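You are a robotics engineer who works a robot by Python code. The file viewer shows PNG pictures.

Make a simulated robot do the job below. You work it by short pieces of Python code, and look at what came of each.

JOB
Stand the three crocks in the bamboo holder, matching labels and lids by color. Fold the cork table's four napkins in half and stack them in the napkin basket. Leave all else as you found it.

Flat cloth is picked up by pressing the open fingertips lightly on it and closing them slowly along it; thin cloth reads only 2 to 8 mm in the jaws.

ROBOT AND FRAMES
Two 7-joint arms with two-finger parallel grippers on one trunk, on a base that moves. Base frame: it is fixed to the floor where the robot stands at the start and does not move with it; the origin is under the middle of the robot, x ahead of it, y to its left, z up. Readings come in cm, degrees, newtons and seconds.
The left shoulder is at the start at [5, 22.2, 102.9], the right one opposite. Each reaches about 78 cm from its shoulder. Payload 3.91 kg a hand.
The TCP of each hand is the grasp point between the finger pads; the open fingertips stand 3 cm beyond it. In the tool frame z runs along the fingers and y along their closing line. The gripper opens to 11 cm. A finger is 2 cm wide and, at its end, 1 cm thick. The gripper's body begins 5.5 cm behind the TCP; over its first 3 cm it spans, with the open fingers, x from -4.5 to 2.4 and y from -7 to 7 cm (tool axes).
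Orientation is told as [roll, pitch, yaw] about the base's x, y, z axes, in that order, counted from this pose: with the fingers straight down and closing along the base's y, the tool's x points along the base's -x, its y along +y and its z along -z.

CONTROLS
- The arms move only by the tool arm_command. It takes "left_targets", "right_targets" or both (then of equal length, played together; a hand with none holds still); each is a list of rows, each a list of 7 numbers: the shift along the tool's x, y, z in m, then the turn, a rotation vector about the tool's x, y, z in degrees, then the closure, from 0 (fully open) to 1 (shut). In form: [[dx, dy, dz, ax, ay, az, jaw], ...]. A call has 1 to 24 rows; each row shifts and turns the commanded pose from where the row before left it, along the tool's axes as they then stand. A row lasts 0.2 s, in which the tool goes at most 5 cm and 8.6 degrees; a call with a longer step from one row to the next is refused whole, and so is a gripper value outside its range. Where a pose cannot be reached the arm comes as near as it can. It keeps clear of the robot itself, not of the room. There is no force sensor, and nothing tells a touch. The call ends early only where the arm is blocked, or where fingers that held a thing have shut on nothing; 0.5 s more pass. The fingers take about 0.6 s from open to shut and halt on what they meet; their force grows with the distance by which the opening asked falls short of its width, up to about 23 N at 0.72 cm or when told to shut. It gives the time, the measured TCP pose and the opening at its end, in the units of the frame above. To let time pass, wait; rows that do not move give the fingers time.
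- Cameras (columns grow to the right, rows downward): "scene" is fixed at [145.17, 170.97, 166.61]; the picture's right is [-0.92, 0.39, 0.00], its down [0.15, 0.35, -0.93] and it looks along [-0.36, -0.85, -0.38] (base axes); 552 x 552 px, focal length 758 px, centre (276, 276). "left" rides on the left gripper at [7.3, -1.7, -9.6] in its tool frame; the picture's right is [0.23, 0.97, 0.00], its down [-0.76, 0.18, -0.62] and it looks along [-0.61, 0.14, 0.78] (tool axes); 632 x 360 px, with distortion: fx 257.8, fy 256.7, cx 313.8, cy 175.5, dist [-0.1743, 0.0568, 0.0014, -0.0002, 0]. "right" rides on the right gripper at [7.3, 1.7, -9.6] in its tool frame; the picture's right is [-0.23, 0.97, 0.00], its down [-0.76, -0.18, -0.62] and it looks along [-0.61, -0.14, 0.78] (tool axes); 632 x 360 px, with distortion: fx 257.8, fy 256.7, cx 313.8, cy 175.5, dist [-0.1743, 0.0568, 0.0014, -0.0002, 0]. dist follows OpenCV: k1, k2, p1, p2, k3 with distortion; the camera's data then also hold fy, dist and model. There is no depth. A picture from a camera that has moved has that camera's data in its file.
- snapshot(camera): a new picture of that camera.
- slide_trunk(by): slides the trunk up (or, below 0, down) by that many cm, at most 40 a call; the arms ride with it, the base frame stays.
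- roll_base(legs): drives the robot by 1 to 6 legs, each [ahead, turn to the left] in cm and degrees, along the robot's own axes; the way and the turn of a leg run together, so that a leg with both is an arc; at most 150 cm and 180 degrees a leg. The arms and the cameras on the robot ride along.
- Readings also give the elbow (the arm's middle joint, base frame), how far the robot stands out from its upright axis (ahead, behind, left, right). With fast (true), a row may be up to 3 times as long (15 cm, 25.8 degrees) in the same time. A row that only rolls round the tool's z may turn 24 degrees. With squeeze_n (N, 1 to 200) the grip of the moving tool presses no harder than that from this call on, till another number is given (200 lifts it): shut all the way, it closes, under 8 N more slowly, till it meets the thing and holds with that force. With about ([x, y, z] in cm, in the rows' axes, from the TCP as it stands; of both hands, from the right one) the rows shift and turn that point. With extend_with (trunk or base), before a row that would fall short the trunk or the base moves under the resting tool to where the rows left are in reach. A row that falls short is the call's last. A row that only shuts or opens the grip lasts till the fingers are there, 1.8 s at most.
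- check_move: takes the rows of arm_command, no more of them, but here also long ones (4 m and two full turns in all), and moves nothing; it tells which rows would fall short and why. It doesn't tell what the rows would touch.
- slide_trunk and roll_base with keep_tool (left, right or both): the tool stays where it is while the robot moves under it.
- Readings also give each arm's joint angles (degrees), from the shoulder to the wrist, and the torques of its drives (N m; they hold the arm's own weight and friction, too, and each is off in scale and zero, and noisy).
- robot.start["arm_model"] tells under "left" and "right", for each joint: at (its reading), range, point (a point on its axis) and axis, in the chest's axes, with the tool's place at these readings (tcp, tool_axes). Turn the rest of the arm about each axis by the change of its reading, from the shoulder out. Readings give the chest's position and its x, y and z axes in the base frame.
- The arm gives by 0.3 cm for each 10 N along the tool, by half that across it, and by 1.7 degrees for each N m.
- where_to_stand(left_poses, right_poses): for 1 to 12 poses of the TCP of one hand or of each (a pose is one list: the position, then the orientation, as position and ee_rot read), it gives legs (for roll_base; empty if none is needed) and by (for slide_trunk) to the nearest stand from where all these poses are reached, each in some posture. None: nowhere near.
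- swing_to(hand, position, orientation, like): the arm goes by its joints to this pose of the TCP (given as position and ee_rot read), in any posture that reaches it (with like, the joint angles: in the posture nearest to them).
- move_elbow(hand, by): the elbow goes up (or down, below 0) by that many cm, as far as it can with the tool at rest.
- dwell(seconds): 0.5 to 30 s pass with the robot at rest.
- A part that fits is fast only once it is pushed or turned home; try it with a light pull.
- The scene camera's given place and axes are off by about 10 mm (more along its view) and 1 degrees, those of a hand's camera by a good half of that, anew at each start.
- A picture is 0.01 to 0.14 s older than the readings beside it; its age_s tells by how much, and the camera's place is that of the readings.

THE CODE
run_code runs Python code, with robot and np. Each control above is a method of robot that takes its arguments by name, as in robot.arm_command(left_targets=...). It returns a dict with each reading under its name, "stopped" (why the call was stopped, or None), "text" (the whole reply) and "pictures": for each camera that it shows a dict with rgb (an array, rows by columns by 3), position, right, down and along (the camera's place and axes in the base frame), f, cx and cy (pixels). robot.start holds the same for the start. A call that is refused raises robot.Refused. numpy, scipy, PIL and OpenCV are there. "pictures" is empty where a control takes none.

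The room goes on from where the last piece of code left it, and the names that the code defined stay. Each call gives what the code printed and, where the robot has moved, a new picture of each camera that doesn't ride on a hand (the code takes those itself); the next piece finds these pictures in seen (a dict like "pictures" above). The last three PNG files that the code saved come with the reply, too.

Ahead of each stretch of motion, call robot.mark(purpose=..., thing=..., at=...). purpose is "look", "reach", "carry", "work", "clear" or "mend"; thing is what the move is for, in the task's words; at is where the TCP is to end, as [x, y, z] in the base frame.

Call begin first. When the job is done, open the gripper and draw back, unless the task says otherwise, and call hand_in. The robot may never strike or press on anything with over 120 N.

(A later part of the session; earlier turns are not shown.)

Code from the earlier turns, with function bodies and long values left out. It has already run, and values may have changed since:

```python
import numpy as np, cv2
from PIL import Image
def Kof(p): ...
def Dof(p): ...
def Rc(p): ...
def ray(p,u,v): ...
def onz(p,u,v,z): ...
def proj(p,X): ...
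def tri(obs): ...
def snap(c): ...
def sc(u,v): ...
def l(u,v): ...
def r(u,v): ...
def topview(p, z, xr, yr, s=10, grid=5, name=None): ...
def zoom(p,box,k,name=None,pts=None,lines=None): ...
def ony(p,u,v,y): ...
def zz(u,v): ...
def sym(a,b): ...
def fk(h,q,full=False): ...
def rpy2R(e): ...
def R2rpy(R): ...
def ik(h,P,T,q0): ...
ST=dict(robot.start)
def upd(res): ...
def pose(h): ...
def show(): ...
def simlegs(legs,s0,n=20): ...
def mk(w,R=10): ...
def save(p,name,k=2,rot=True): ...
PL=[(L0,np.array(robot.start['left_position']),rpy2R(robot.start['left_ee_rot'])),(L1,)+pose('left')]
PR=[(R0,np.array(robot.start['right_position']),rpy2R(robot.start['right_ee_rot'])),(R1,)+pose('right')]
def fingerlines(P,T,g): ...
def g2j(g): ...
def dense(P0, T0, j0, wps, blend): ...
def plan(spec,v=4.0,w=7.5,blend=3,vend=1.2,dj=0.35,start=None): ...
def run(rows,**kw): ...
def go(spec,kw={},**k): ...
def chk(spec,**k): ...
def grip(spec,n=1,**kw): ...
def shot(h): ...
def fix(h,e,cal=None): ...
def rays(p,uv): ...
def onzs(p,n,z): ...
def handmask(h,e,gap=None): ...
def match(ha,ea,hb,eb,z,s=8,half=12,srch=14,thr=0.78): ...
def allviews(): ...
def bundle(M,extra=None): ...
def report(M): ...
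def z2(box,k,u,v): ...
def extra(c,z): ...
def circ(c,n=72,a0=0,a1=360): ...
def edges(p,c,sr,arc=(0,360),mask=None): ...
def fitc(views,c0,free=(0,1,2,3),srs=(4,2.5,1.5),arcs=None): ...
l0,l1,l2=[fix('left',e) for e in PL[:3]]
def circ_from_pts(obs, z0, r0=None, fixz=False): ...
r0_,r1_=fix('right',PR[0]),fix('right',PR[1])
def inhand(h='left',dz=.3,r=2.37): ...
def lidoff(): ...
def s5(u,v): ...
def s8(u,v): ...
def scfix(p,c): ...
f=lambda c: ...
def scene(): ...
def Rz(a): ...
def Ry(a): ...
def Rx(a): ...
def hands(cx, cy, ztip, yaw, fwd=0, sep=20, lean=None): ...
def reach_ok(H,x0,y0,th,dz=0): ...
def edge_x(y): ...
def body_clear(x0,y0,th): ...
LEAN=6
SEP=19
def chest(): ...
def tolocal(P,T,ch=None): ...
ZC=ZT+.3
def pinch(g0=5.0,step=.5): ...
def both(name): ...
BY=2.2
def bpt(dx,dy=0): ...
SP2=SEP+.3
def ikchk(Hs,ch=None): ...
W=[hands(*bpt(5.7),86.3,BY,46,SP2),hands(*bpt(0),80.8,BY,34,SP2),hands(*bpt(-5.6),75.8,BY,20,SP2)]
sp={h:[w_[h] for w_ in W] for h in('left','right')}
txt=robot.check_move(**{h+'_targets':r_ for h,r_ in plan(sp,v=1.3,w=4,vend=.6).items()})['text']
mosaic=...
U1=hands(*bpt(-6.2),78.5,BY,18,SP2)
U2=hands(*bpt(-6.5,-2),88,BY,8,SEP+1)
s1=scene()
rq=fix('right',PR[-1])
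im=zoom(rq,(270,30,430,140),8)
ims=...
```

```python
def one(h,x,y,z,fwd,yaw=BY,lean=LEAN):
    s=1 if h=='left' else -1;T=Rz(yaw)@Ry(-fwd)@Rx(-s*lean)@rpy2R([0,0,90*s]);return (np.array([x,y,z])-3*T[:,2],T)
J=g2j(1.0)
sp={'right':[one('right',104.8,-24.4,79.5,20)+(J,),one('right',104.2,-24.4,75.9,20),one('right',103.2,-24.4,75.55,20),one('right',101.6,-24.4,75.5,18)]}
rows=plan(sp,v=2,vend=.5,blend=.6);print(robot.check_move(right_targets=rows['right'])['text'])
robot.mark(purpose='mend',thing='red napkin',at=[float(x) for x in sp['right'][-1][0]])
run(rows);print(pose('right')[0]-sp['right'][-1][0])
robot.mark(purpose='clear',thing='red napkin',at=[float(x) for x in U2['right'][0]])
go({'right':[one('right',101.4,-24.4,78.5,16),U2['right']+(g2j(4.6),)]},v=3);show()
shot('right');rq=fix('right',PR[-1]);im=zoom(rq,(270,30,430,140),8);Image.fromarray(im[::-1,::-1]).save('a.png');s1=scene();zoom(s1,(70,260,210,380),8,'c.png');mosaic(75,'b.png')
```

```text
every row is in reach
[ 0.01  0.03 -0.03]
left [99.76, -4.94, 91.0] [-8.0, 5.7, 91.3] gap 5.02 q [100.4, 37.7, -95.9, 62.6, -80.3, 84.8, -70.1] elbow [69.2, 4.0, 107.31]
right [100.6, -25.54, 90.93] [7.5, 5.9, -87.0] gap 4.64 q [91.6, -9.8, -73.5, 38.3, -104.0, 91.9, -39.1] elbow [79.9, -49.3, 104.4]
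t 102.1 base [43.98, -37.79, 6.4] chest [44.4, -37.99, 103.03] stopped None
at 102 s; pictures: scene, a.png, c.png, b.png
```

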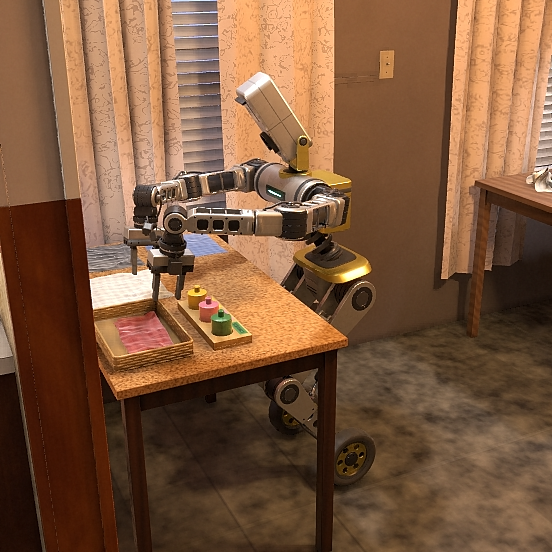

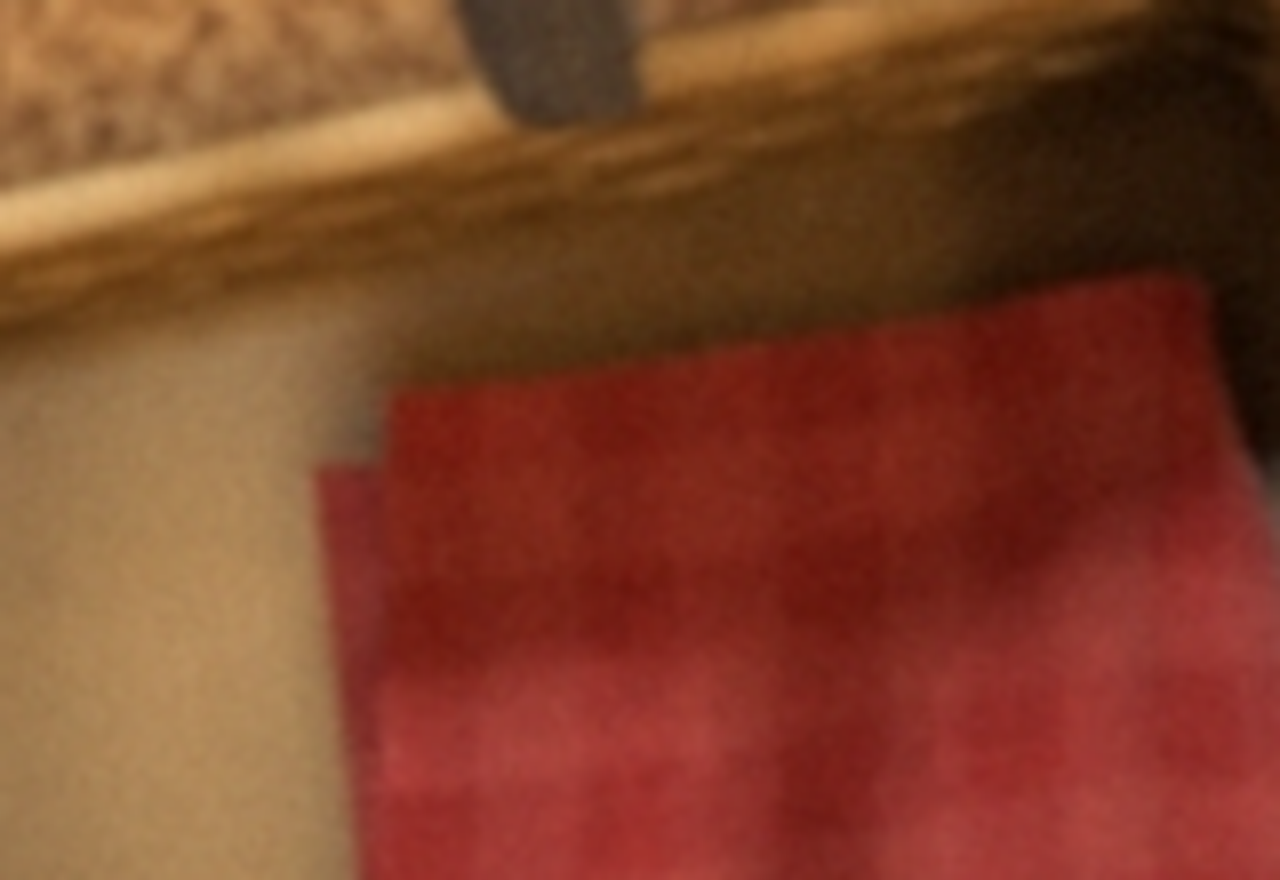

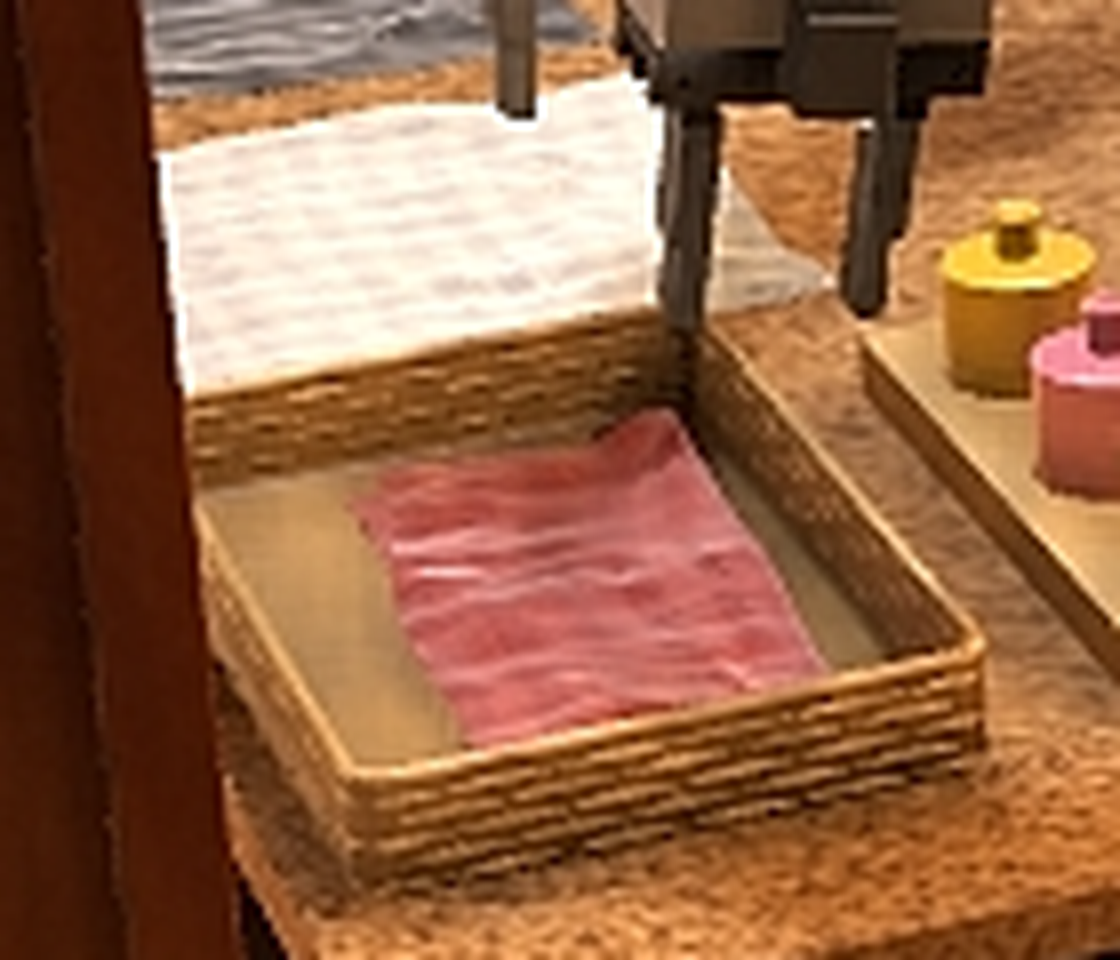

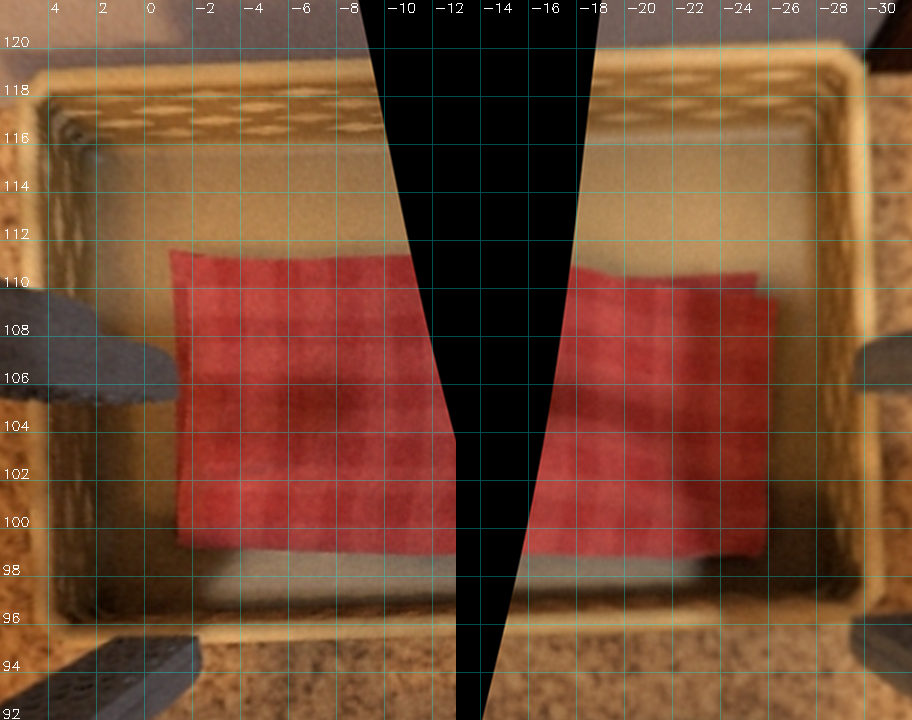

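```python
def asposes(Hs): return {h+'_poses':[[float(x) for x in np.r_[H_[h][0],R2rpy(H_[h][1])]] for H_ in Hs] for h in('left','right')}
b0=(*ST['robot x, y, heading'],)
for nm,Hs in dict(white=[hands(102.65,-49.6,74,.8,0,SEP)],blue=[hands(73.7,-80.5,74,0,0,SEP)],gray=[hands(103.9,-79.5,74,1,0,SEP)],wb=[hands(102.65,-49.6,74,.8,0,SEP),hands(101,-13.6,76.6,0,20,SEP)]).items():
    r_=robot.where_to_stand(**asposes(Hs));print(nm,r_['legs'],r_['by'],simlegs(r_['legs'],b0)[-1] if r_['legs'] else None)
for th,ln in((0,{'left':12,'right':6}),(0,{'left':10,'right':10}),(-2,{'left':10,'right':10}),(-3,{'left':6,'right':6})):
    ch2=(np.array([44.4,-38,101.]),Rz(th));print(th,ln)
    ikchk([hands(102.65,-49.6,74,.8,0,SEP,ln),hands(112.5,-13.6,88.5,0,52,SEP,ln),hands(106,-13.6,81.5,0,37,SEP,ln),hands(100.9,-13.6,76.6,0,22,SEP,ln)],ch2)
```

```text
white None None None
blue [[0.0, 71.6], [-23.72, 0.0], [0.0, -71.6]] 0.0 [ 39.05 -60.99   6.4 ]
gray None None None
wb None None None
0 {'left': 12, 'right': 6}
left [ 85.  -2. -92.  36. -83.  77. -52.] 0.00 | right [ 87.  28. -94.  56. -84.  81. -64.] 0.00
left [ 90.  56. -88.  75. -95.  39. -75.] 0.00 | right [  96.  -23. -106.   30. -115.   52.  -24.] 0.00
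left [ 88.  61. -91.  83. -93.  48. -72.] 0.00 | right [  94.  -18. -105.   45. -108.   60.  -20.] 0.00
left [ 86.  61. -93.  83. -87.  59. -72.] 0.00 | right [  90.  -17. -102.   44.  -99.   66.  -25.] 0.00
0 {'left': 10, 'right': 10}
left [ 85.  -4. -93.  34. -83.  78. -52.] 0.00 | right [ 85.  30. -92.  55. -82.  80. -67.] 0.00
left [ 91.  56. -91.  76. -99.  39. -70.] 0.00 | right [  98.  -19. -107.   37. -114.   49.  -22.] 0.00
left [ 89.  61. -93.  84. -96.  48. -68.] 0.00 | right [  94.  -14. -103.   49. -109.   57.  -20.] 0.00
left [ 87.  61. -94.  84. -90.  59. -69.] 0.00 | right [  90.  -14. -100.   49. -100.   63.  -25.] 0.00
-2 {'left': 10, 'right': 10}
left [ 85.   1. -93.  40. -83.  78. -49.] 0.00 | right [ 85.  26. -92.  51. -82.  80. -69.] 0.00
left [  92.   60.  -91.   78. -100.   39.  -69.] 0.00 | right [  96.  -23. -104.   31. -114.   48.  -27.] 0.00
left [ 90.  64. -94.  86. -96.  48. -67.] 0.00 | right [  94.  -17. -104.   45. -108.   56.  -23.] 0.00
left [ 88.  64. -95.  86. -90.  59. -68.] 0.00 | right [  89.  -17. -100.   45.  -98.   63.  -27.] 0.00
-3 {'left': 6, 'right': 6}
left [ 86.  -0. -95.  39. -85.  80. -47.] 0.00 | right [ 86.  22. -94.  50. -84.  81. -67.] 0.00
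left [  94.   61.  -95.   82. -108.   40.  -60.] 0.00 | right [  91.  -23.  -90.   33. -131.   56.  -27.] 1.29
left [  92.   65.  -96.   89. -102.   50.  -60.] 0.00 | right [  91.  -23.  -99.   37. -113.   61.  -26.] 0.01
left [ 90.  65. -97.  89. -95.  60. -63.] 0.00 | right [  88.  -23.  -98.   37. -102.   67.  -30.] 0.00
at 102 s; pictures: scene
```

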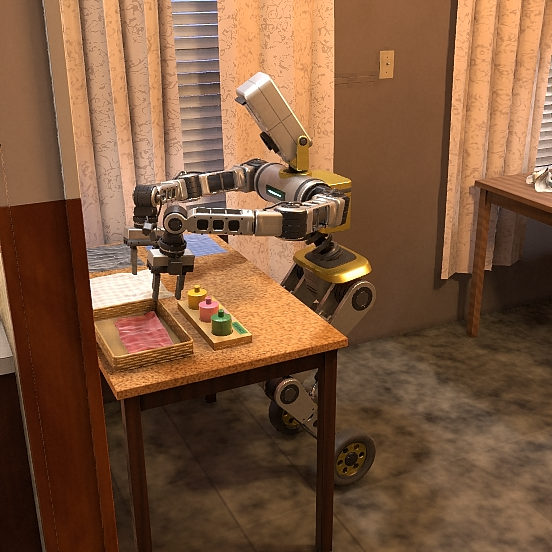

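```python
LEAN=9;G0=g2j(4.6)
cx,cy,yw=102.65,-49.6,0.8
H=hands(cx,cy,76.5,yw,0,SEP)
robot.mark(purpose='reach',thing='white napkin',at=[float(x) for x in H['left'][0]])
upd(robot.roll_base(legs=[[0,-6.2]]));show()
Hm=hands(101.5,-45,85,yw,2,SEP+.5)
sp={h:[Hm[h]+(G0,),H[h]+(G0,)] for h in H};rows=plan(sp,blend=5);txt=robot.check_move(**{h+'_targets':r_ for h,r_ in rows.items()})['text'];print(txt)
if 'every row' in txt:
    run(rows);show();shot('left');shot('right');both('a.png');mosaic(ZC,'b.png',(86,120),(-66,-33))
```

```text
left [103.03, -11.13, 90.99] [-8.1, 5.7, 85.1] gap 5.02 q [100.4, 37.7, -95.8, 62.6, -80.3, 84.8, -70.1] elbow [73.6, 1.0, 107.3]
right [101.6, -31.72, 90.94] [7.6, 5.9, -93.3] gap 4.64 q [91.6, -9.7, -73.5, 38.6, -104.0, 92.0, -38.9] elbow [78.5, -53.1, 104.4]
t 103.4 base [44.58, -37.67, 0.4] chest [44.39, -37.98, 103.03] stopped None
every row is in reach
left [102.46, -39.62, 79.42] [0.2, 8.8, 90.7] gap 4.71 q [86.5, -6.2, -95.8, 31.7, -80.1, 79.0, -52.7] elbow [78.6, -20.8, 101.0]
right [102.74, -59.57, 79.42] [0.1, 8.8, -89.3] gap 4.64 q [76.6, 29.3, -72.1, 56.3, -97.9, 89.0, -65.6] elbow [75.9, -73.0, 97.4]
t 106.1 base [44.58, -37.67, 0.4] chest [44.39, -37.97, 103.03] stopped None
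at 106 s; pictures: scene, a.png, b.png
```

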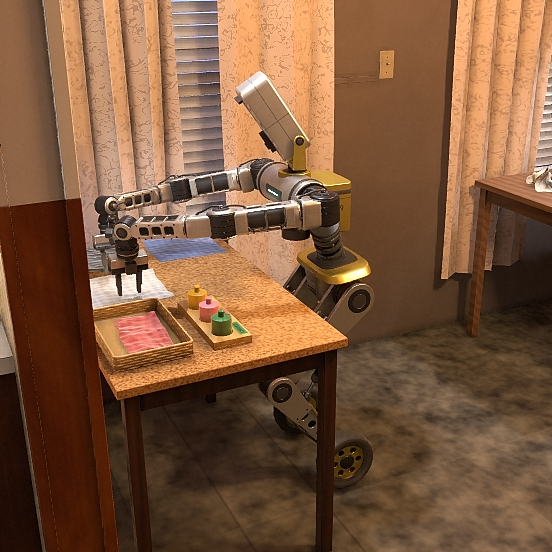

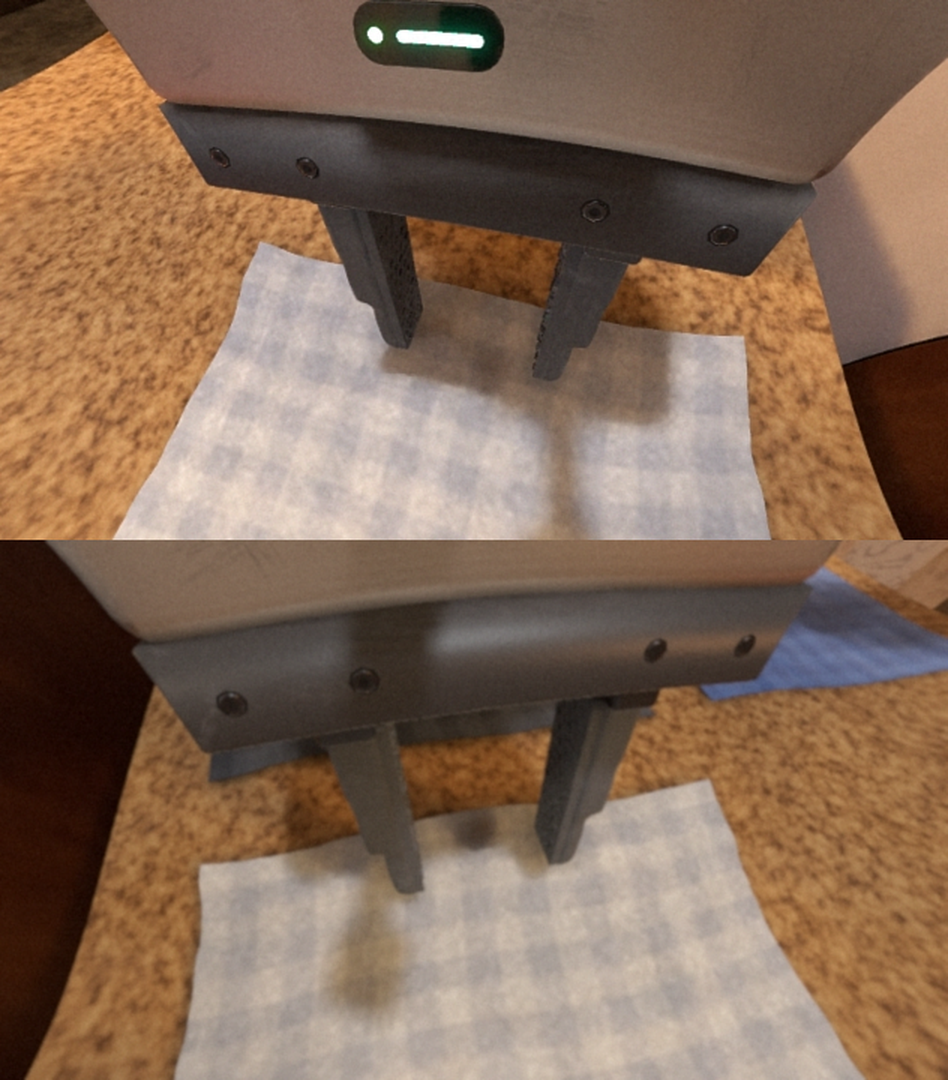

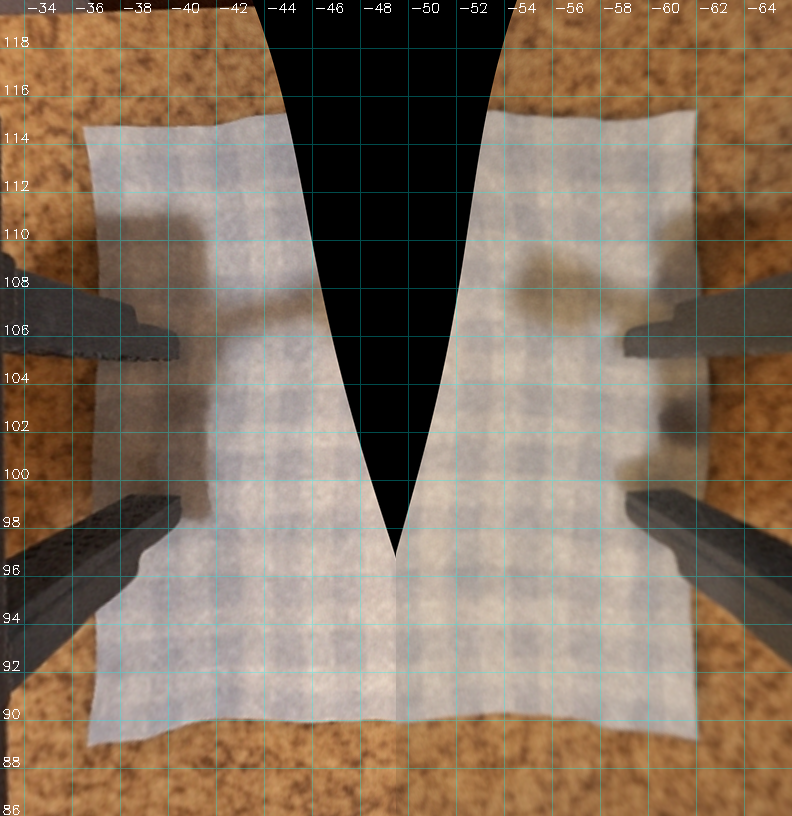

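```python
def press_pinch(cx,cy,yw,name,g0=4.6,z=74.0,lean=None):
    H1=hands(cx,cy,75.0,yw,0,SEP,lean);H0=hands(cx,cy,z,yw,0,SEP,lean)
    tq={h:np.array(ST[h+'_joint torques']) for h in H0}
    robot.mark(purpose='reach',thing=name,at=[float(x) for x in H0['left'][0]])
    go({h:[H1[h],H0[h]] for h in H0},v=1.4,vend=.5,blend=.5)
    for h in H0: print(h,'err',pose(h)[0]-H0[h][0],'dtq',np.array(ST[h+'_joint torques'])-tq[h])
    if min(pose(h)[0][2]-H0[h][0][2] for h in H0)<0.1: print('no contact');return False
    robot.mark(purpose='work',thing=name,at=[float(x) for x in H0['left'][0]])
    for k in range(3):
        g=min(g0,max(ST['left_finger_gap'],ST['right_finger_gap']))
        js=[g2j(x) for x in np.arange(g-.45,0.3,-.45)]+[1.0]
        rows=[[0,0,.00015 if (k==0 or i) else .003,0,0,0,j] for i,j in enumerate(js)]+[[0,0,0,0,0,0,1.0]]
        res=run({h:rows for h in H0},squeeze_n=200);print(ST['t'],ST['left_finger_gap'],ST['right_finger_gap'])
        if not res['stopped'] or max(ST['left_finger_gap'],ST['right_finger_gap'])<.9: break
    return True
cx,cy,yw=102.35,-49.6,0.5
press_pinch(cx,cy,yw,'white napkin');show();both('a.png');mosaic(ZC,'b.png',(86,120),(-66,-33))
```

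```text
left err [-0.    0.01  0.28] dtq [-3.7  -1.29 -0.88  0.04  0.13  0.13 -0.13]
right err [ 0.02 -0.    0.33] dtq [-2.9   0.43 -1.2  -0.1   0.01 -0.16  0.  ]
116.6 0.57 0.57
left [102.26, -39.68, 77.25] [-0.1, 9.2, 90.4] gap 0.57 q [84.1, -6.2, -96.2, 31.6, -80.8, 76.5, -53.3] elbow [78.5, -20.8, 99.8]
right [102.48, -59.5, 77.28] [0.0, 9.5, -89.3] gap 0.57 q [74.3, 29.3, -72.4, 55.9, -98.0, 86.5, -66.2] elbow [75.6, -72.9, 96.4]
t 116.6 base [44.58, -37.67, 0.4] chest [44.31, -37.96, 103.03] stopped None
at 117 s; pictures: scene, a.png, b.png
```

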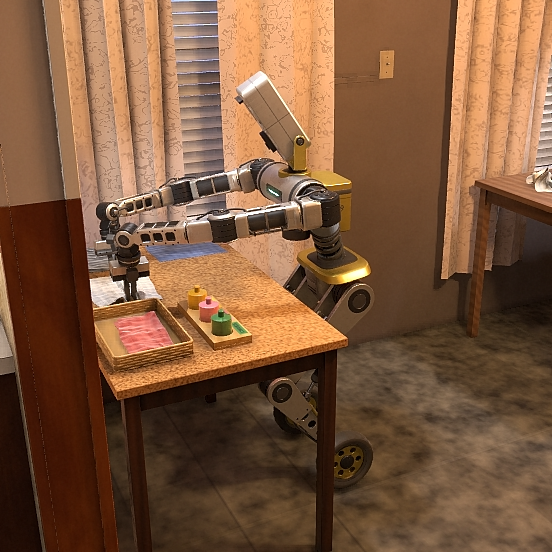

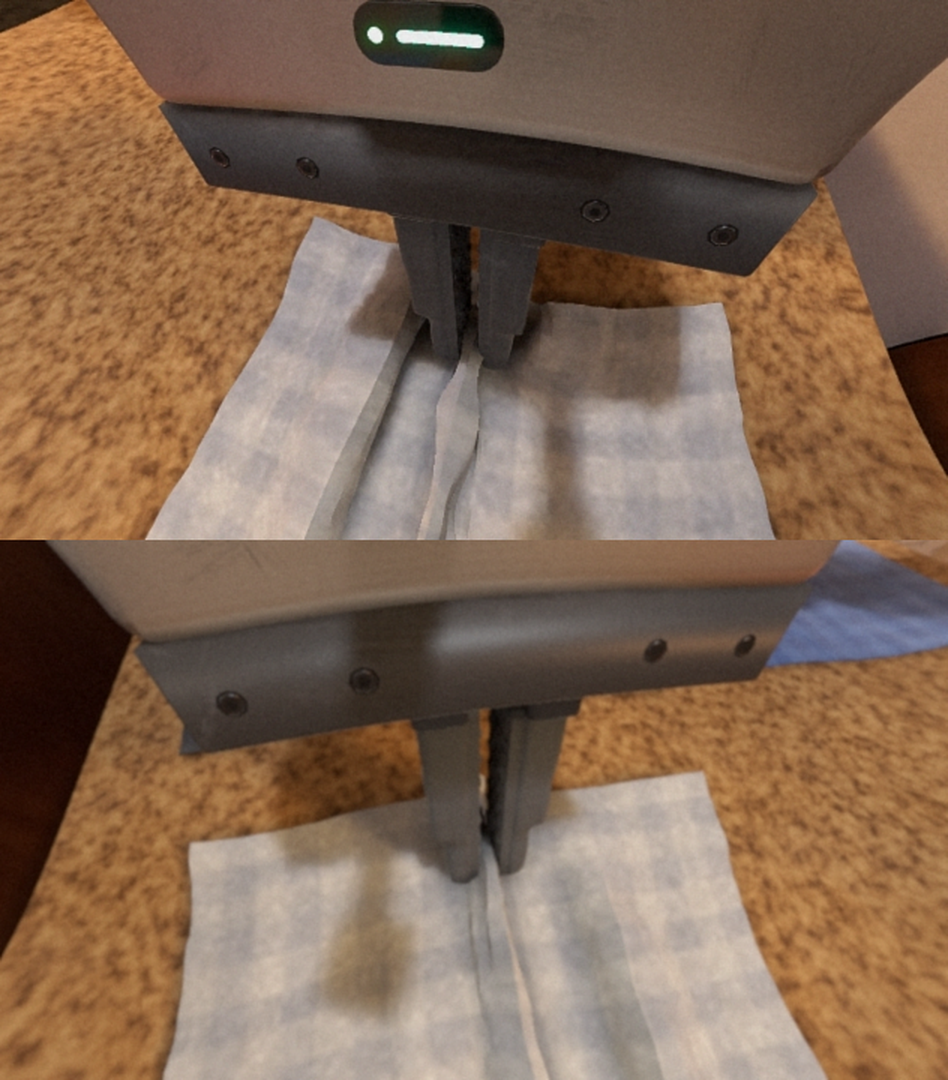

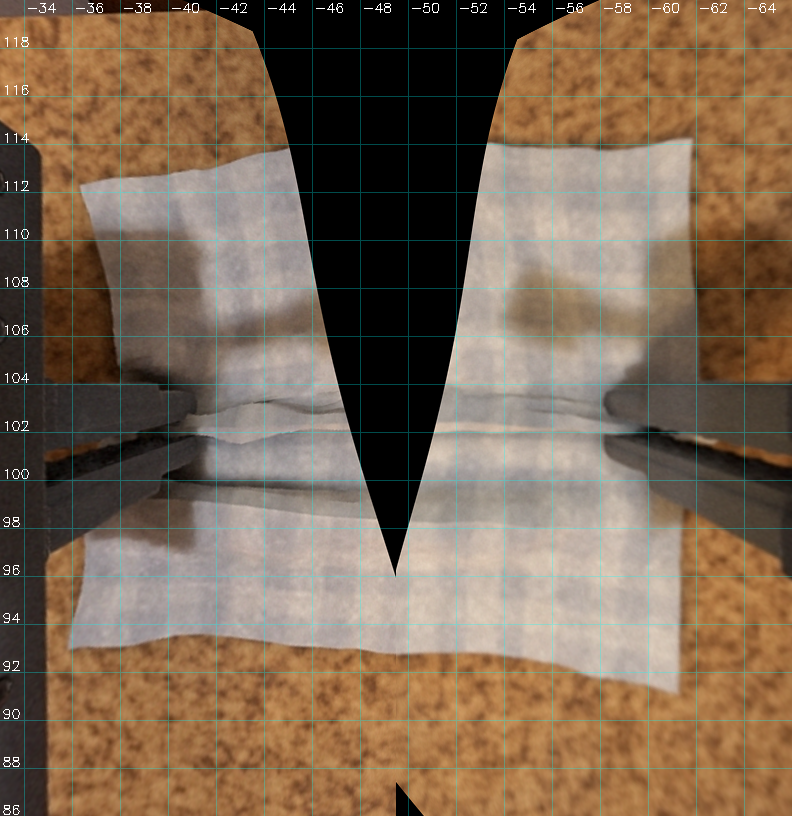

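```python
H1=hands(cx,cy,78,yw,0,SEP);H2=hands(cx+.5,cy+1,91.5,yw,14,SP2)
robot.mark(purpose='work',thing='white napkin',at=[float(x) for x in H2['left'][0]])
go({h:[H1[h],H2[h]] for h in H1},v=2.0,vend=.8);show()
both('a.png');s1=scene();zoom(s1,(70,200,200,330),8,'c.png');
```

```text
left [102.05, -38.49, 94.03] [-14.1, 8.9, 88.4] gap 0.19 q [103.4, 6.7, -94.9, 59.2, -82.3, 78.2, -38.0] elbow [78.3, -14.1, 109.8]
right [102.23, -58.64, 93.98] [14.2, 8.5, -87.6] gap 0.23 q [87.7, 36.4, -67.6, 74.4, -98.9, 93.1, -55.0] elbow [74.7, -76.2, 102.8]
t 119.3 base [44.58, -37.67, 0.4] chest [44.41, -37.98, 103.06] stopped None
at 120 s; pictures: scene, a.png, c.png
```

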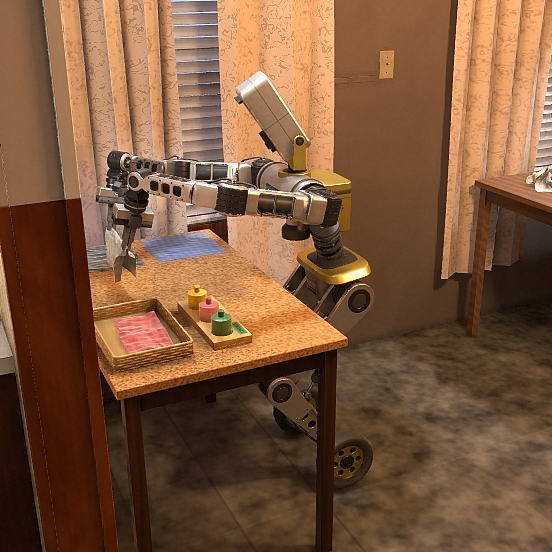

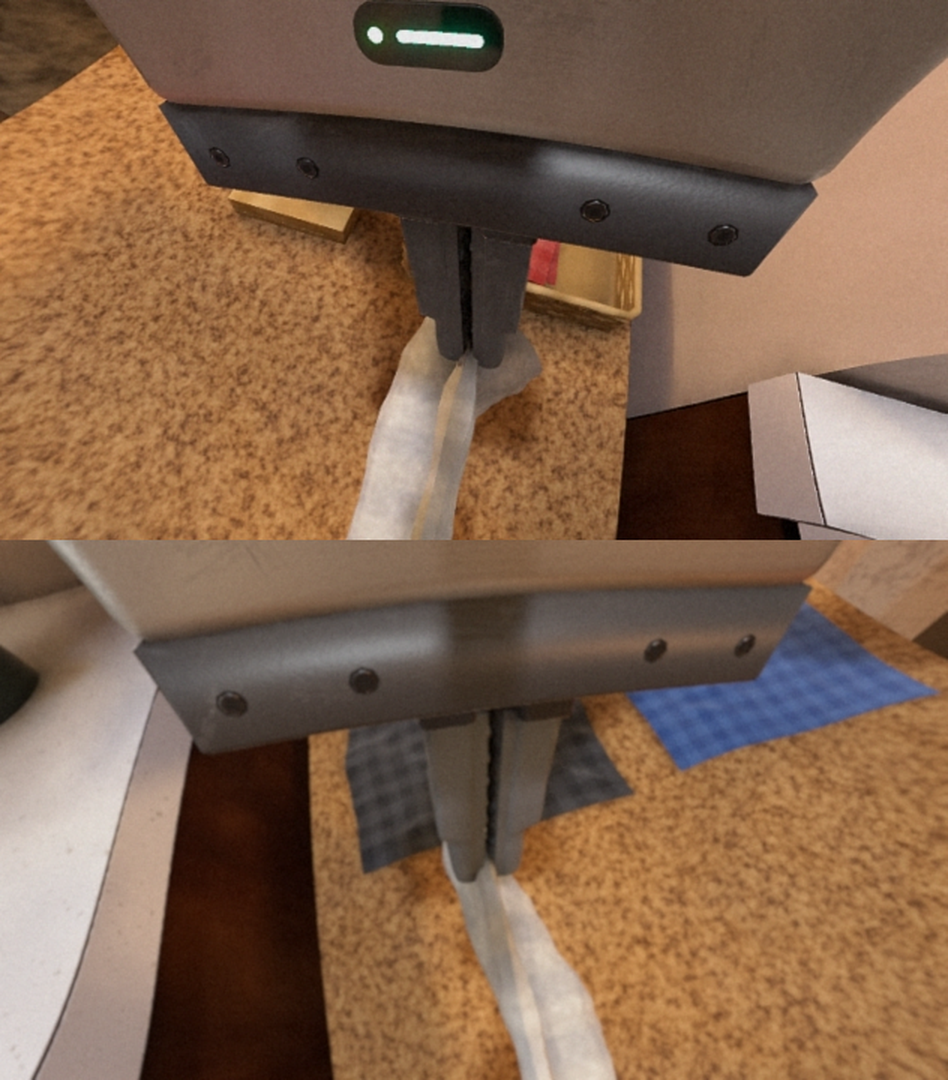

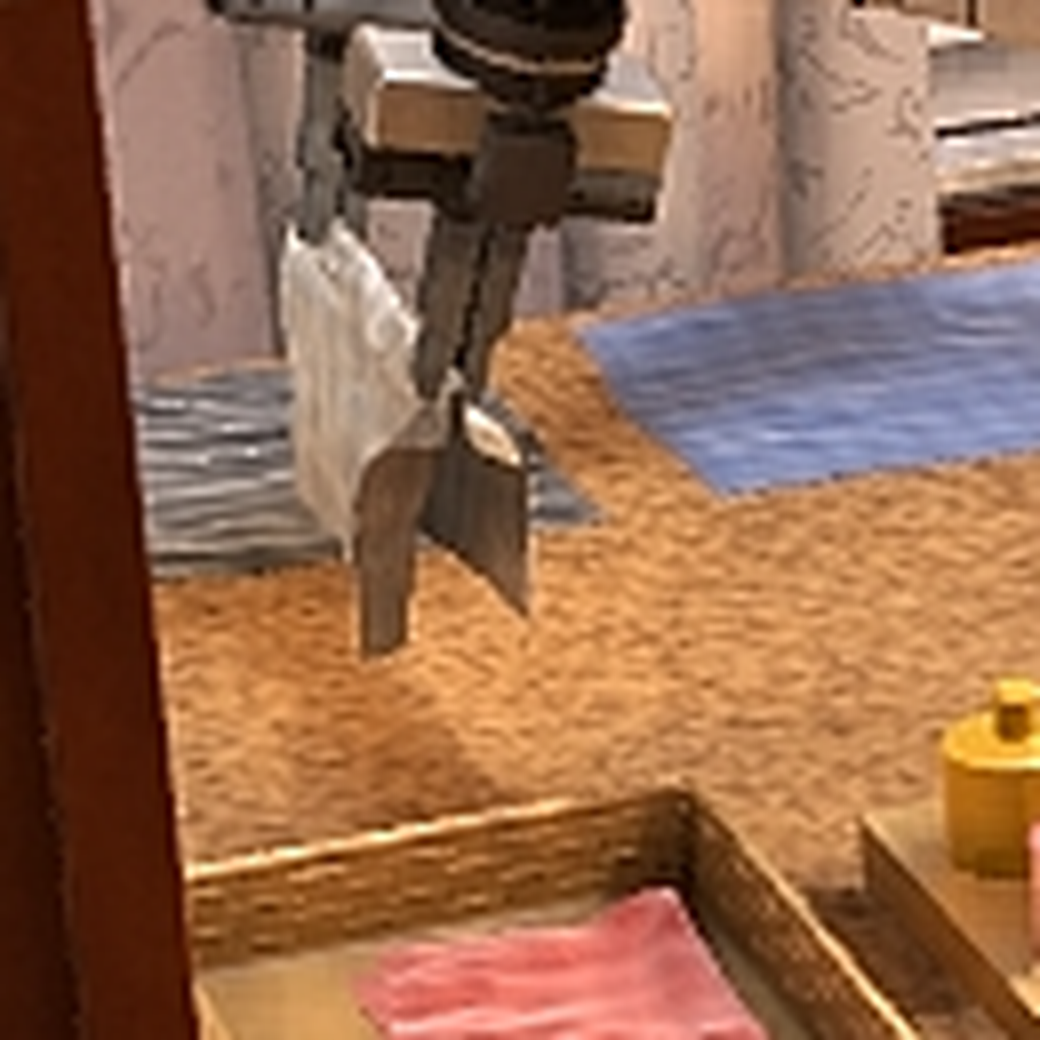

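```python
Lq=fix('left',(snap('left'),)+pose('left'));Rq=fix('right',(snap('right'),)+pose('right'))
a=zoom(Lq,(250,0,410,170),5)[::-1,::-1];b=zoom(Rq,(200,0,360,170),5)[::-1,::-1]
Image.fromarray(np.hstack([a,b])).save('a.png')
acc=np.mean([snap('scene')['rgb'].astype(float) for i in range(4)],0).astype(np.uint8);q=dict(s1);q['rgb']=acc
zoom(q,(95,220,150,290),16,'b.png')
for nm,uv in dict(nearcorner=(527,615),nearshoulder=(525,465),farcorner=(362,657),farcorner2=(405,648),farshoulder=(365,465),top=(455,372)).items(): print(nm,ony(s1,*z2((70,200),8,*uv),-36),ony(s1,*z2((70,200),8,*uv),-38))
print('far flap',tri([(s1,*z2((70,200),8,365,465)),(Lq,631.75-541/1.5,359.75-368/1.5)]))
```

```text
nearcorner [101.28 -36.    82.47] [100.86 -38.    81.66]
nearshoulder [100.96 -36.    88.36] [100.52 -38.    87.61]
farcorner [107.48 -36.    81.78] [107.12 -38.    80.97]
farcorner2 [105.88 -36.    81.88] [105.5  -38.    81.07]
farshoulder [106.79 -36.    89.21] [106.42 -38.    88.47]
top [103.27 -36.    92.31] [102.86 -38.    91.6 ]
far flap (array([106.41, -38.44,  88.33]), [0.07, 0.07])
at 120 s; pictures: a.png, b.png
```

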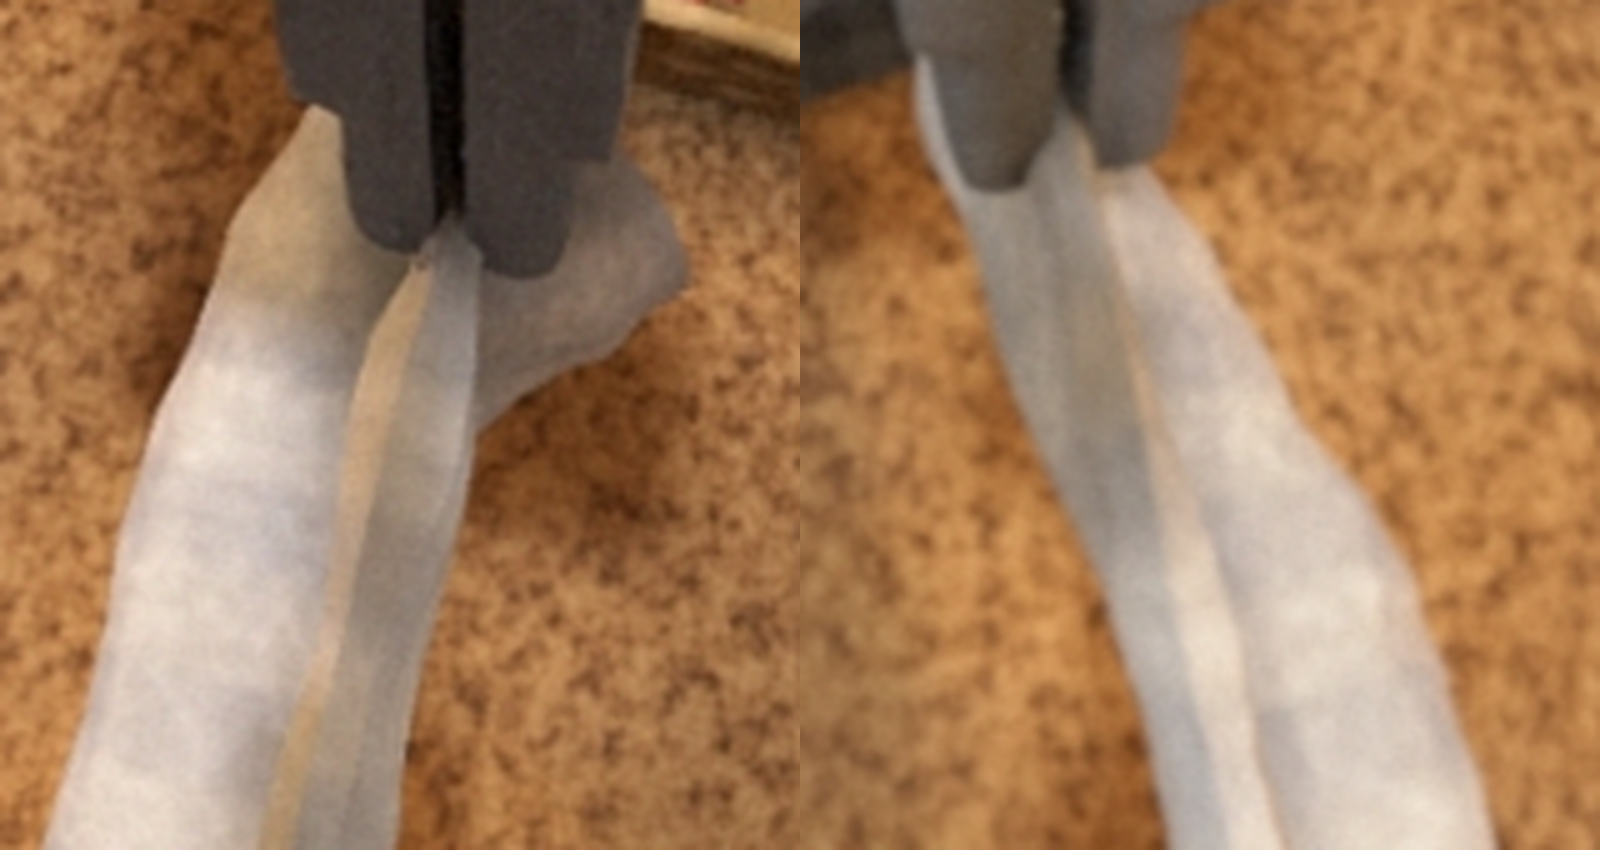

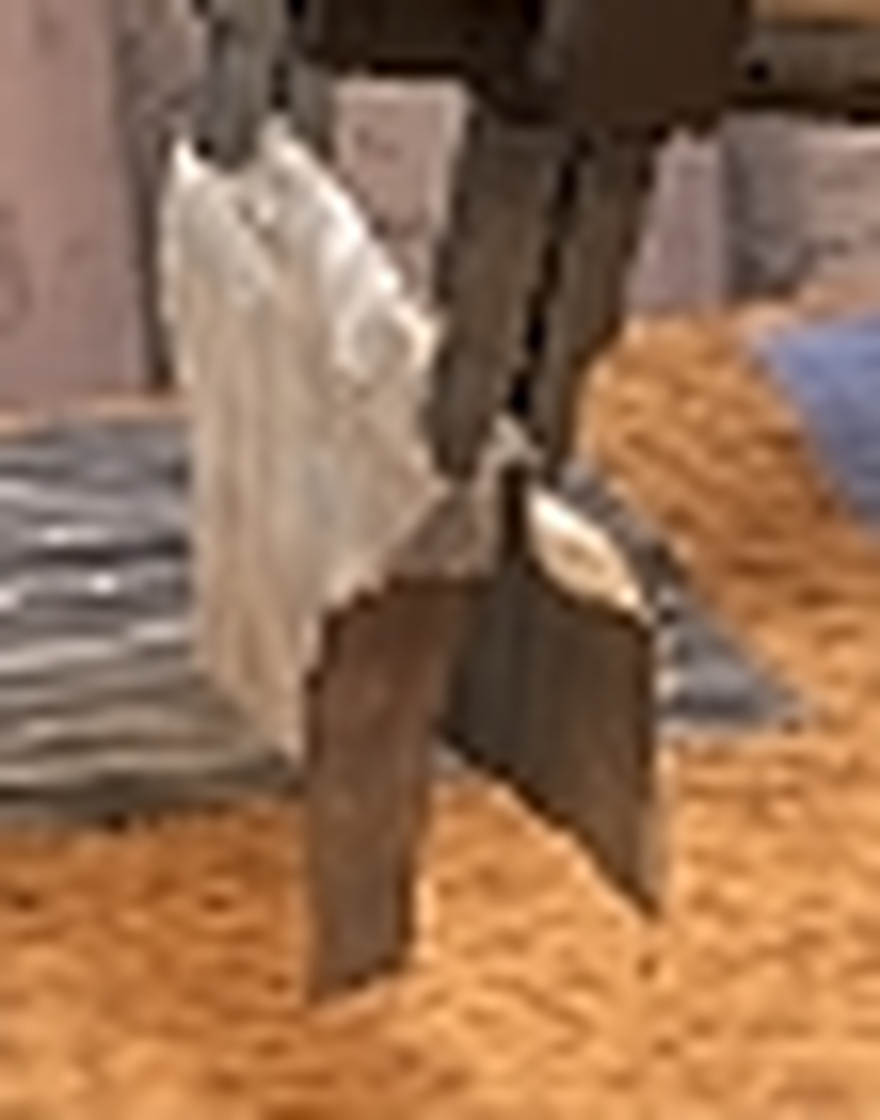

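```python
YB=-13.3;YW=0.5
def gochk(sp,purpose,name,**k):
    rows=plan(sp,**k);txt=robot.check_move(**{h+'_targets':r_[:24] for h,r_ in rows.items()})['text'];print(len(next(iter(rows.values()))),txt)
    if 'every row' not in txt: return False
    robot.mark(purpose=purpose,thing=name,at=[float(x) for x in next(iter(sp.values()))[-1][0]])
    res=run(rows);return not res['stopped']
HB=hands(112.3,YB,88.5,YW,50,SP2);Hm=hands(108,-28,92,YW,36,SP2)
if gochk({h:[Hm[h],HB[h]] for h in HB},'carry','white napkin',v=3,w=5,blend=8,vend=.6):
    show();both('a.png');s1=scene();zoom(s1,(70,260,210,380),8,'c.png')
```

```text
15 every row is in reach
left [109.81, -3.21, 90.56] [-50.4, 5.5, 83.7] gap 0.19 q [93.7, 55.3, -96.7, 76.1, -99.3, 37.4, -67.1] elbow [67.7, 7.7, 104.0]
right [109.91, -23.39, 90.39] [50.0, 5.6, -82.1] gap 0.23 q [86.3, -18.9, -81.6, 34.7, -137.0, 56.4, -31.1] elbow [76.9, -48.5, 101.6]
t 123.7 base [44.58, -37.67, 0.4] chest [44.39, -37.99, 103.09] stopped None
at 124 s; pictures: scene, a.png, c.png
```

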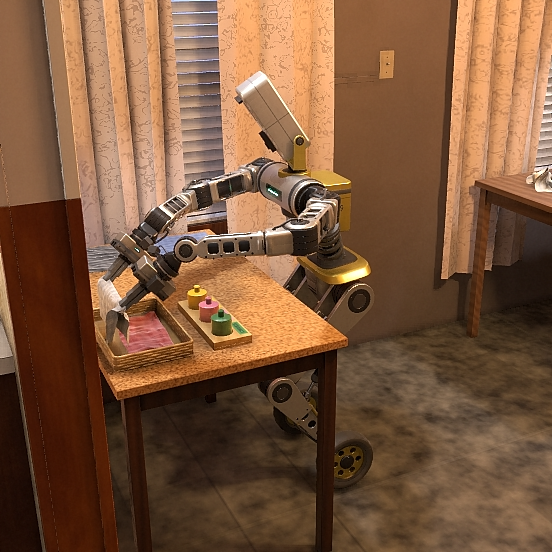

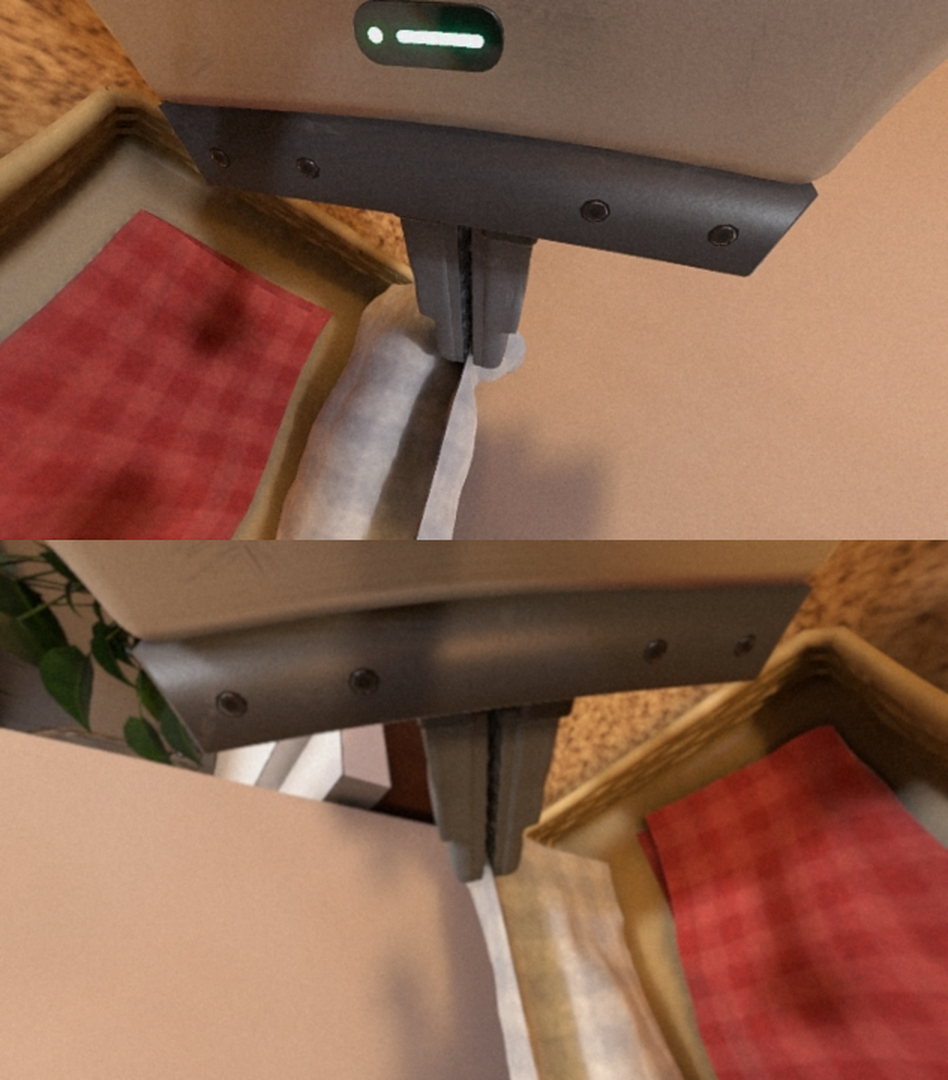

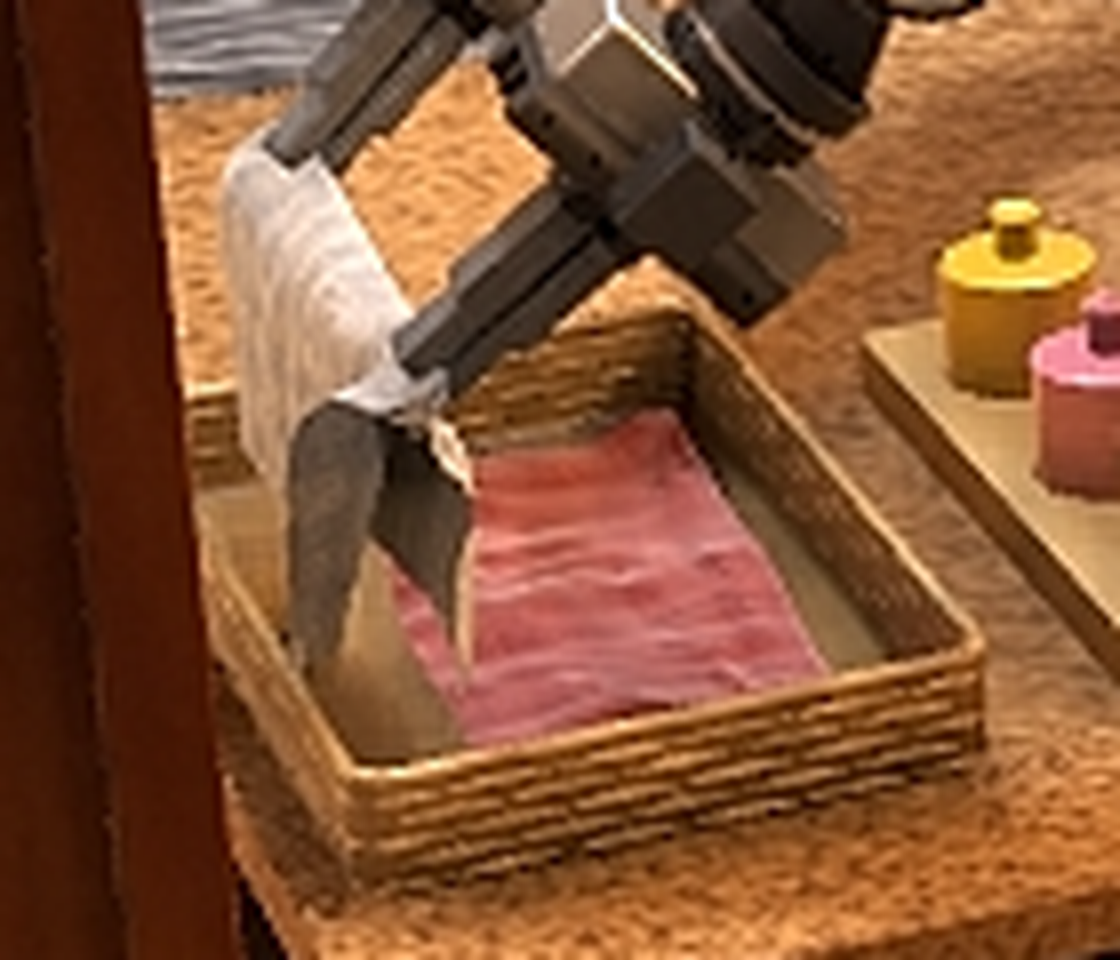

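```python
W=[hands(111,YB,86,YW,46,SP2),hands(106.2,YB,81.1,YW,34,SP2),hands(101.2,YB,76.7,YW,21,SP2)]
if gochk({h:[w_[h] for w_ in W] for h in('left','right')},'carry','white napkin',v=1.3,w=4,vend=.6):
    show();both('a.png');s1=scene();zoom(s1,(70,260,210,380),8,'c.png');mosaic(75.8,'b.png')
```

```text
13 every row is in reach
left [100.09, -3.18, 79.42] [-21.2, 8.8, 87.1] gap 0.19 q [90.8, 58.2, -102.7, 80.9, -86.6, 55.4, -69.6] elbow [66.5, 8.6, 102.7]
right [100.27, -23.38, 79.45] [21.5, 8.5, -86.5] gap 0.23 q [77.0, -15.8, -78.4, 44.2, -123.1, 72.5, -31.2] elbow [76.9, -50.1, 97.0]
t 127.1 base [44.58, -37.67, 0.4] chest [44.39, -37.98, 102.92] stopped None
at 127 s; pictures: scene, a.png, c.png, b.png
```

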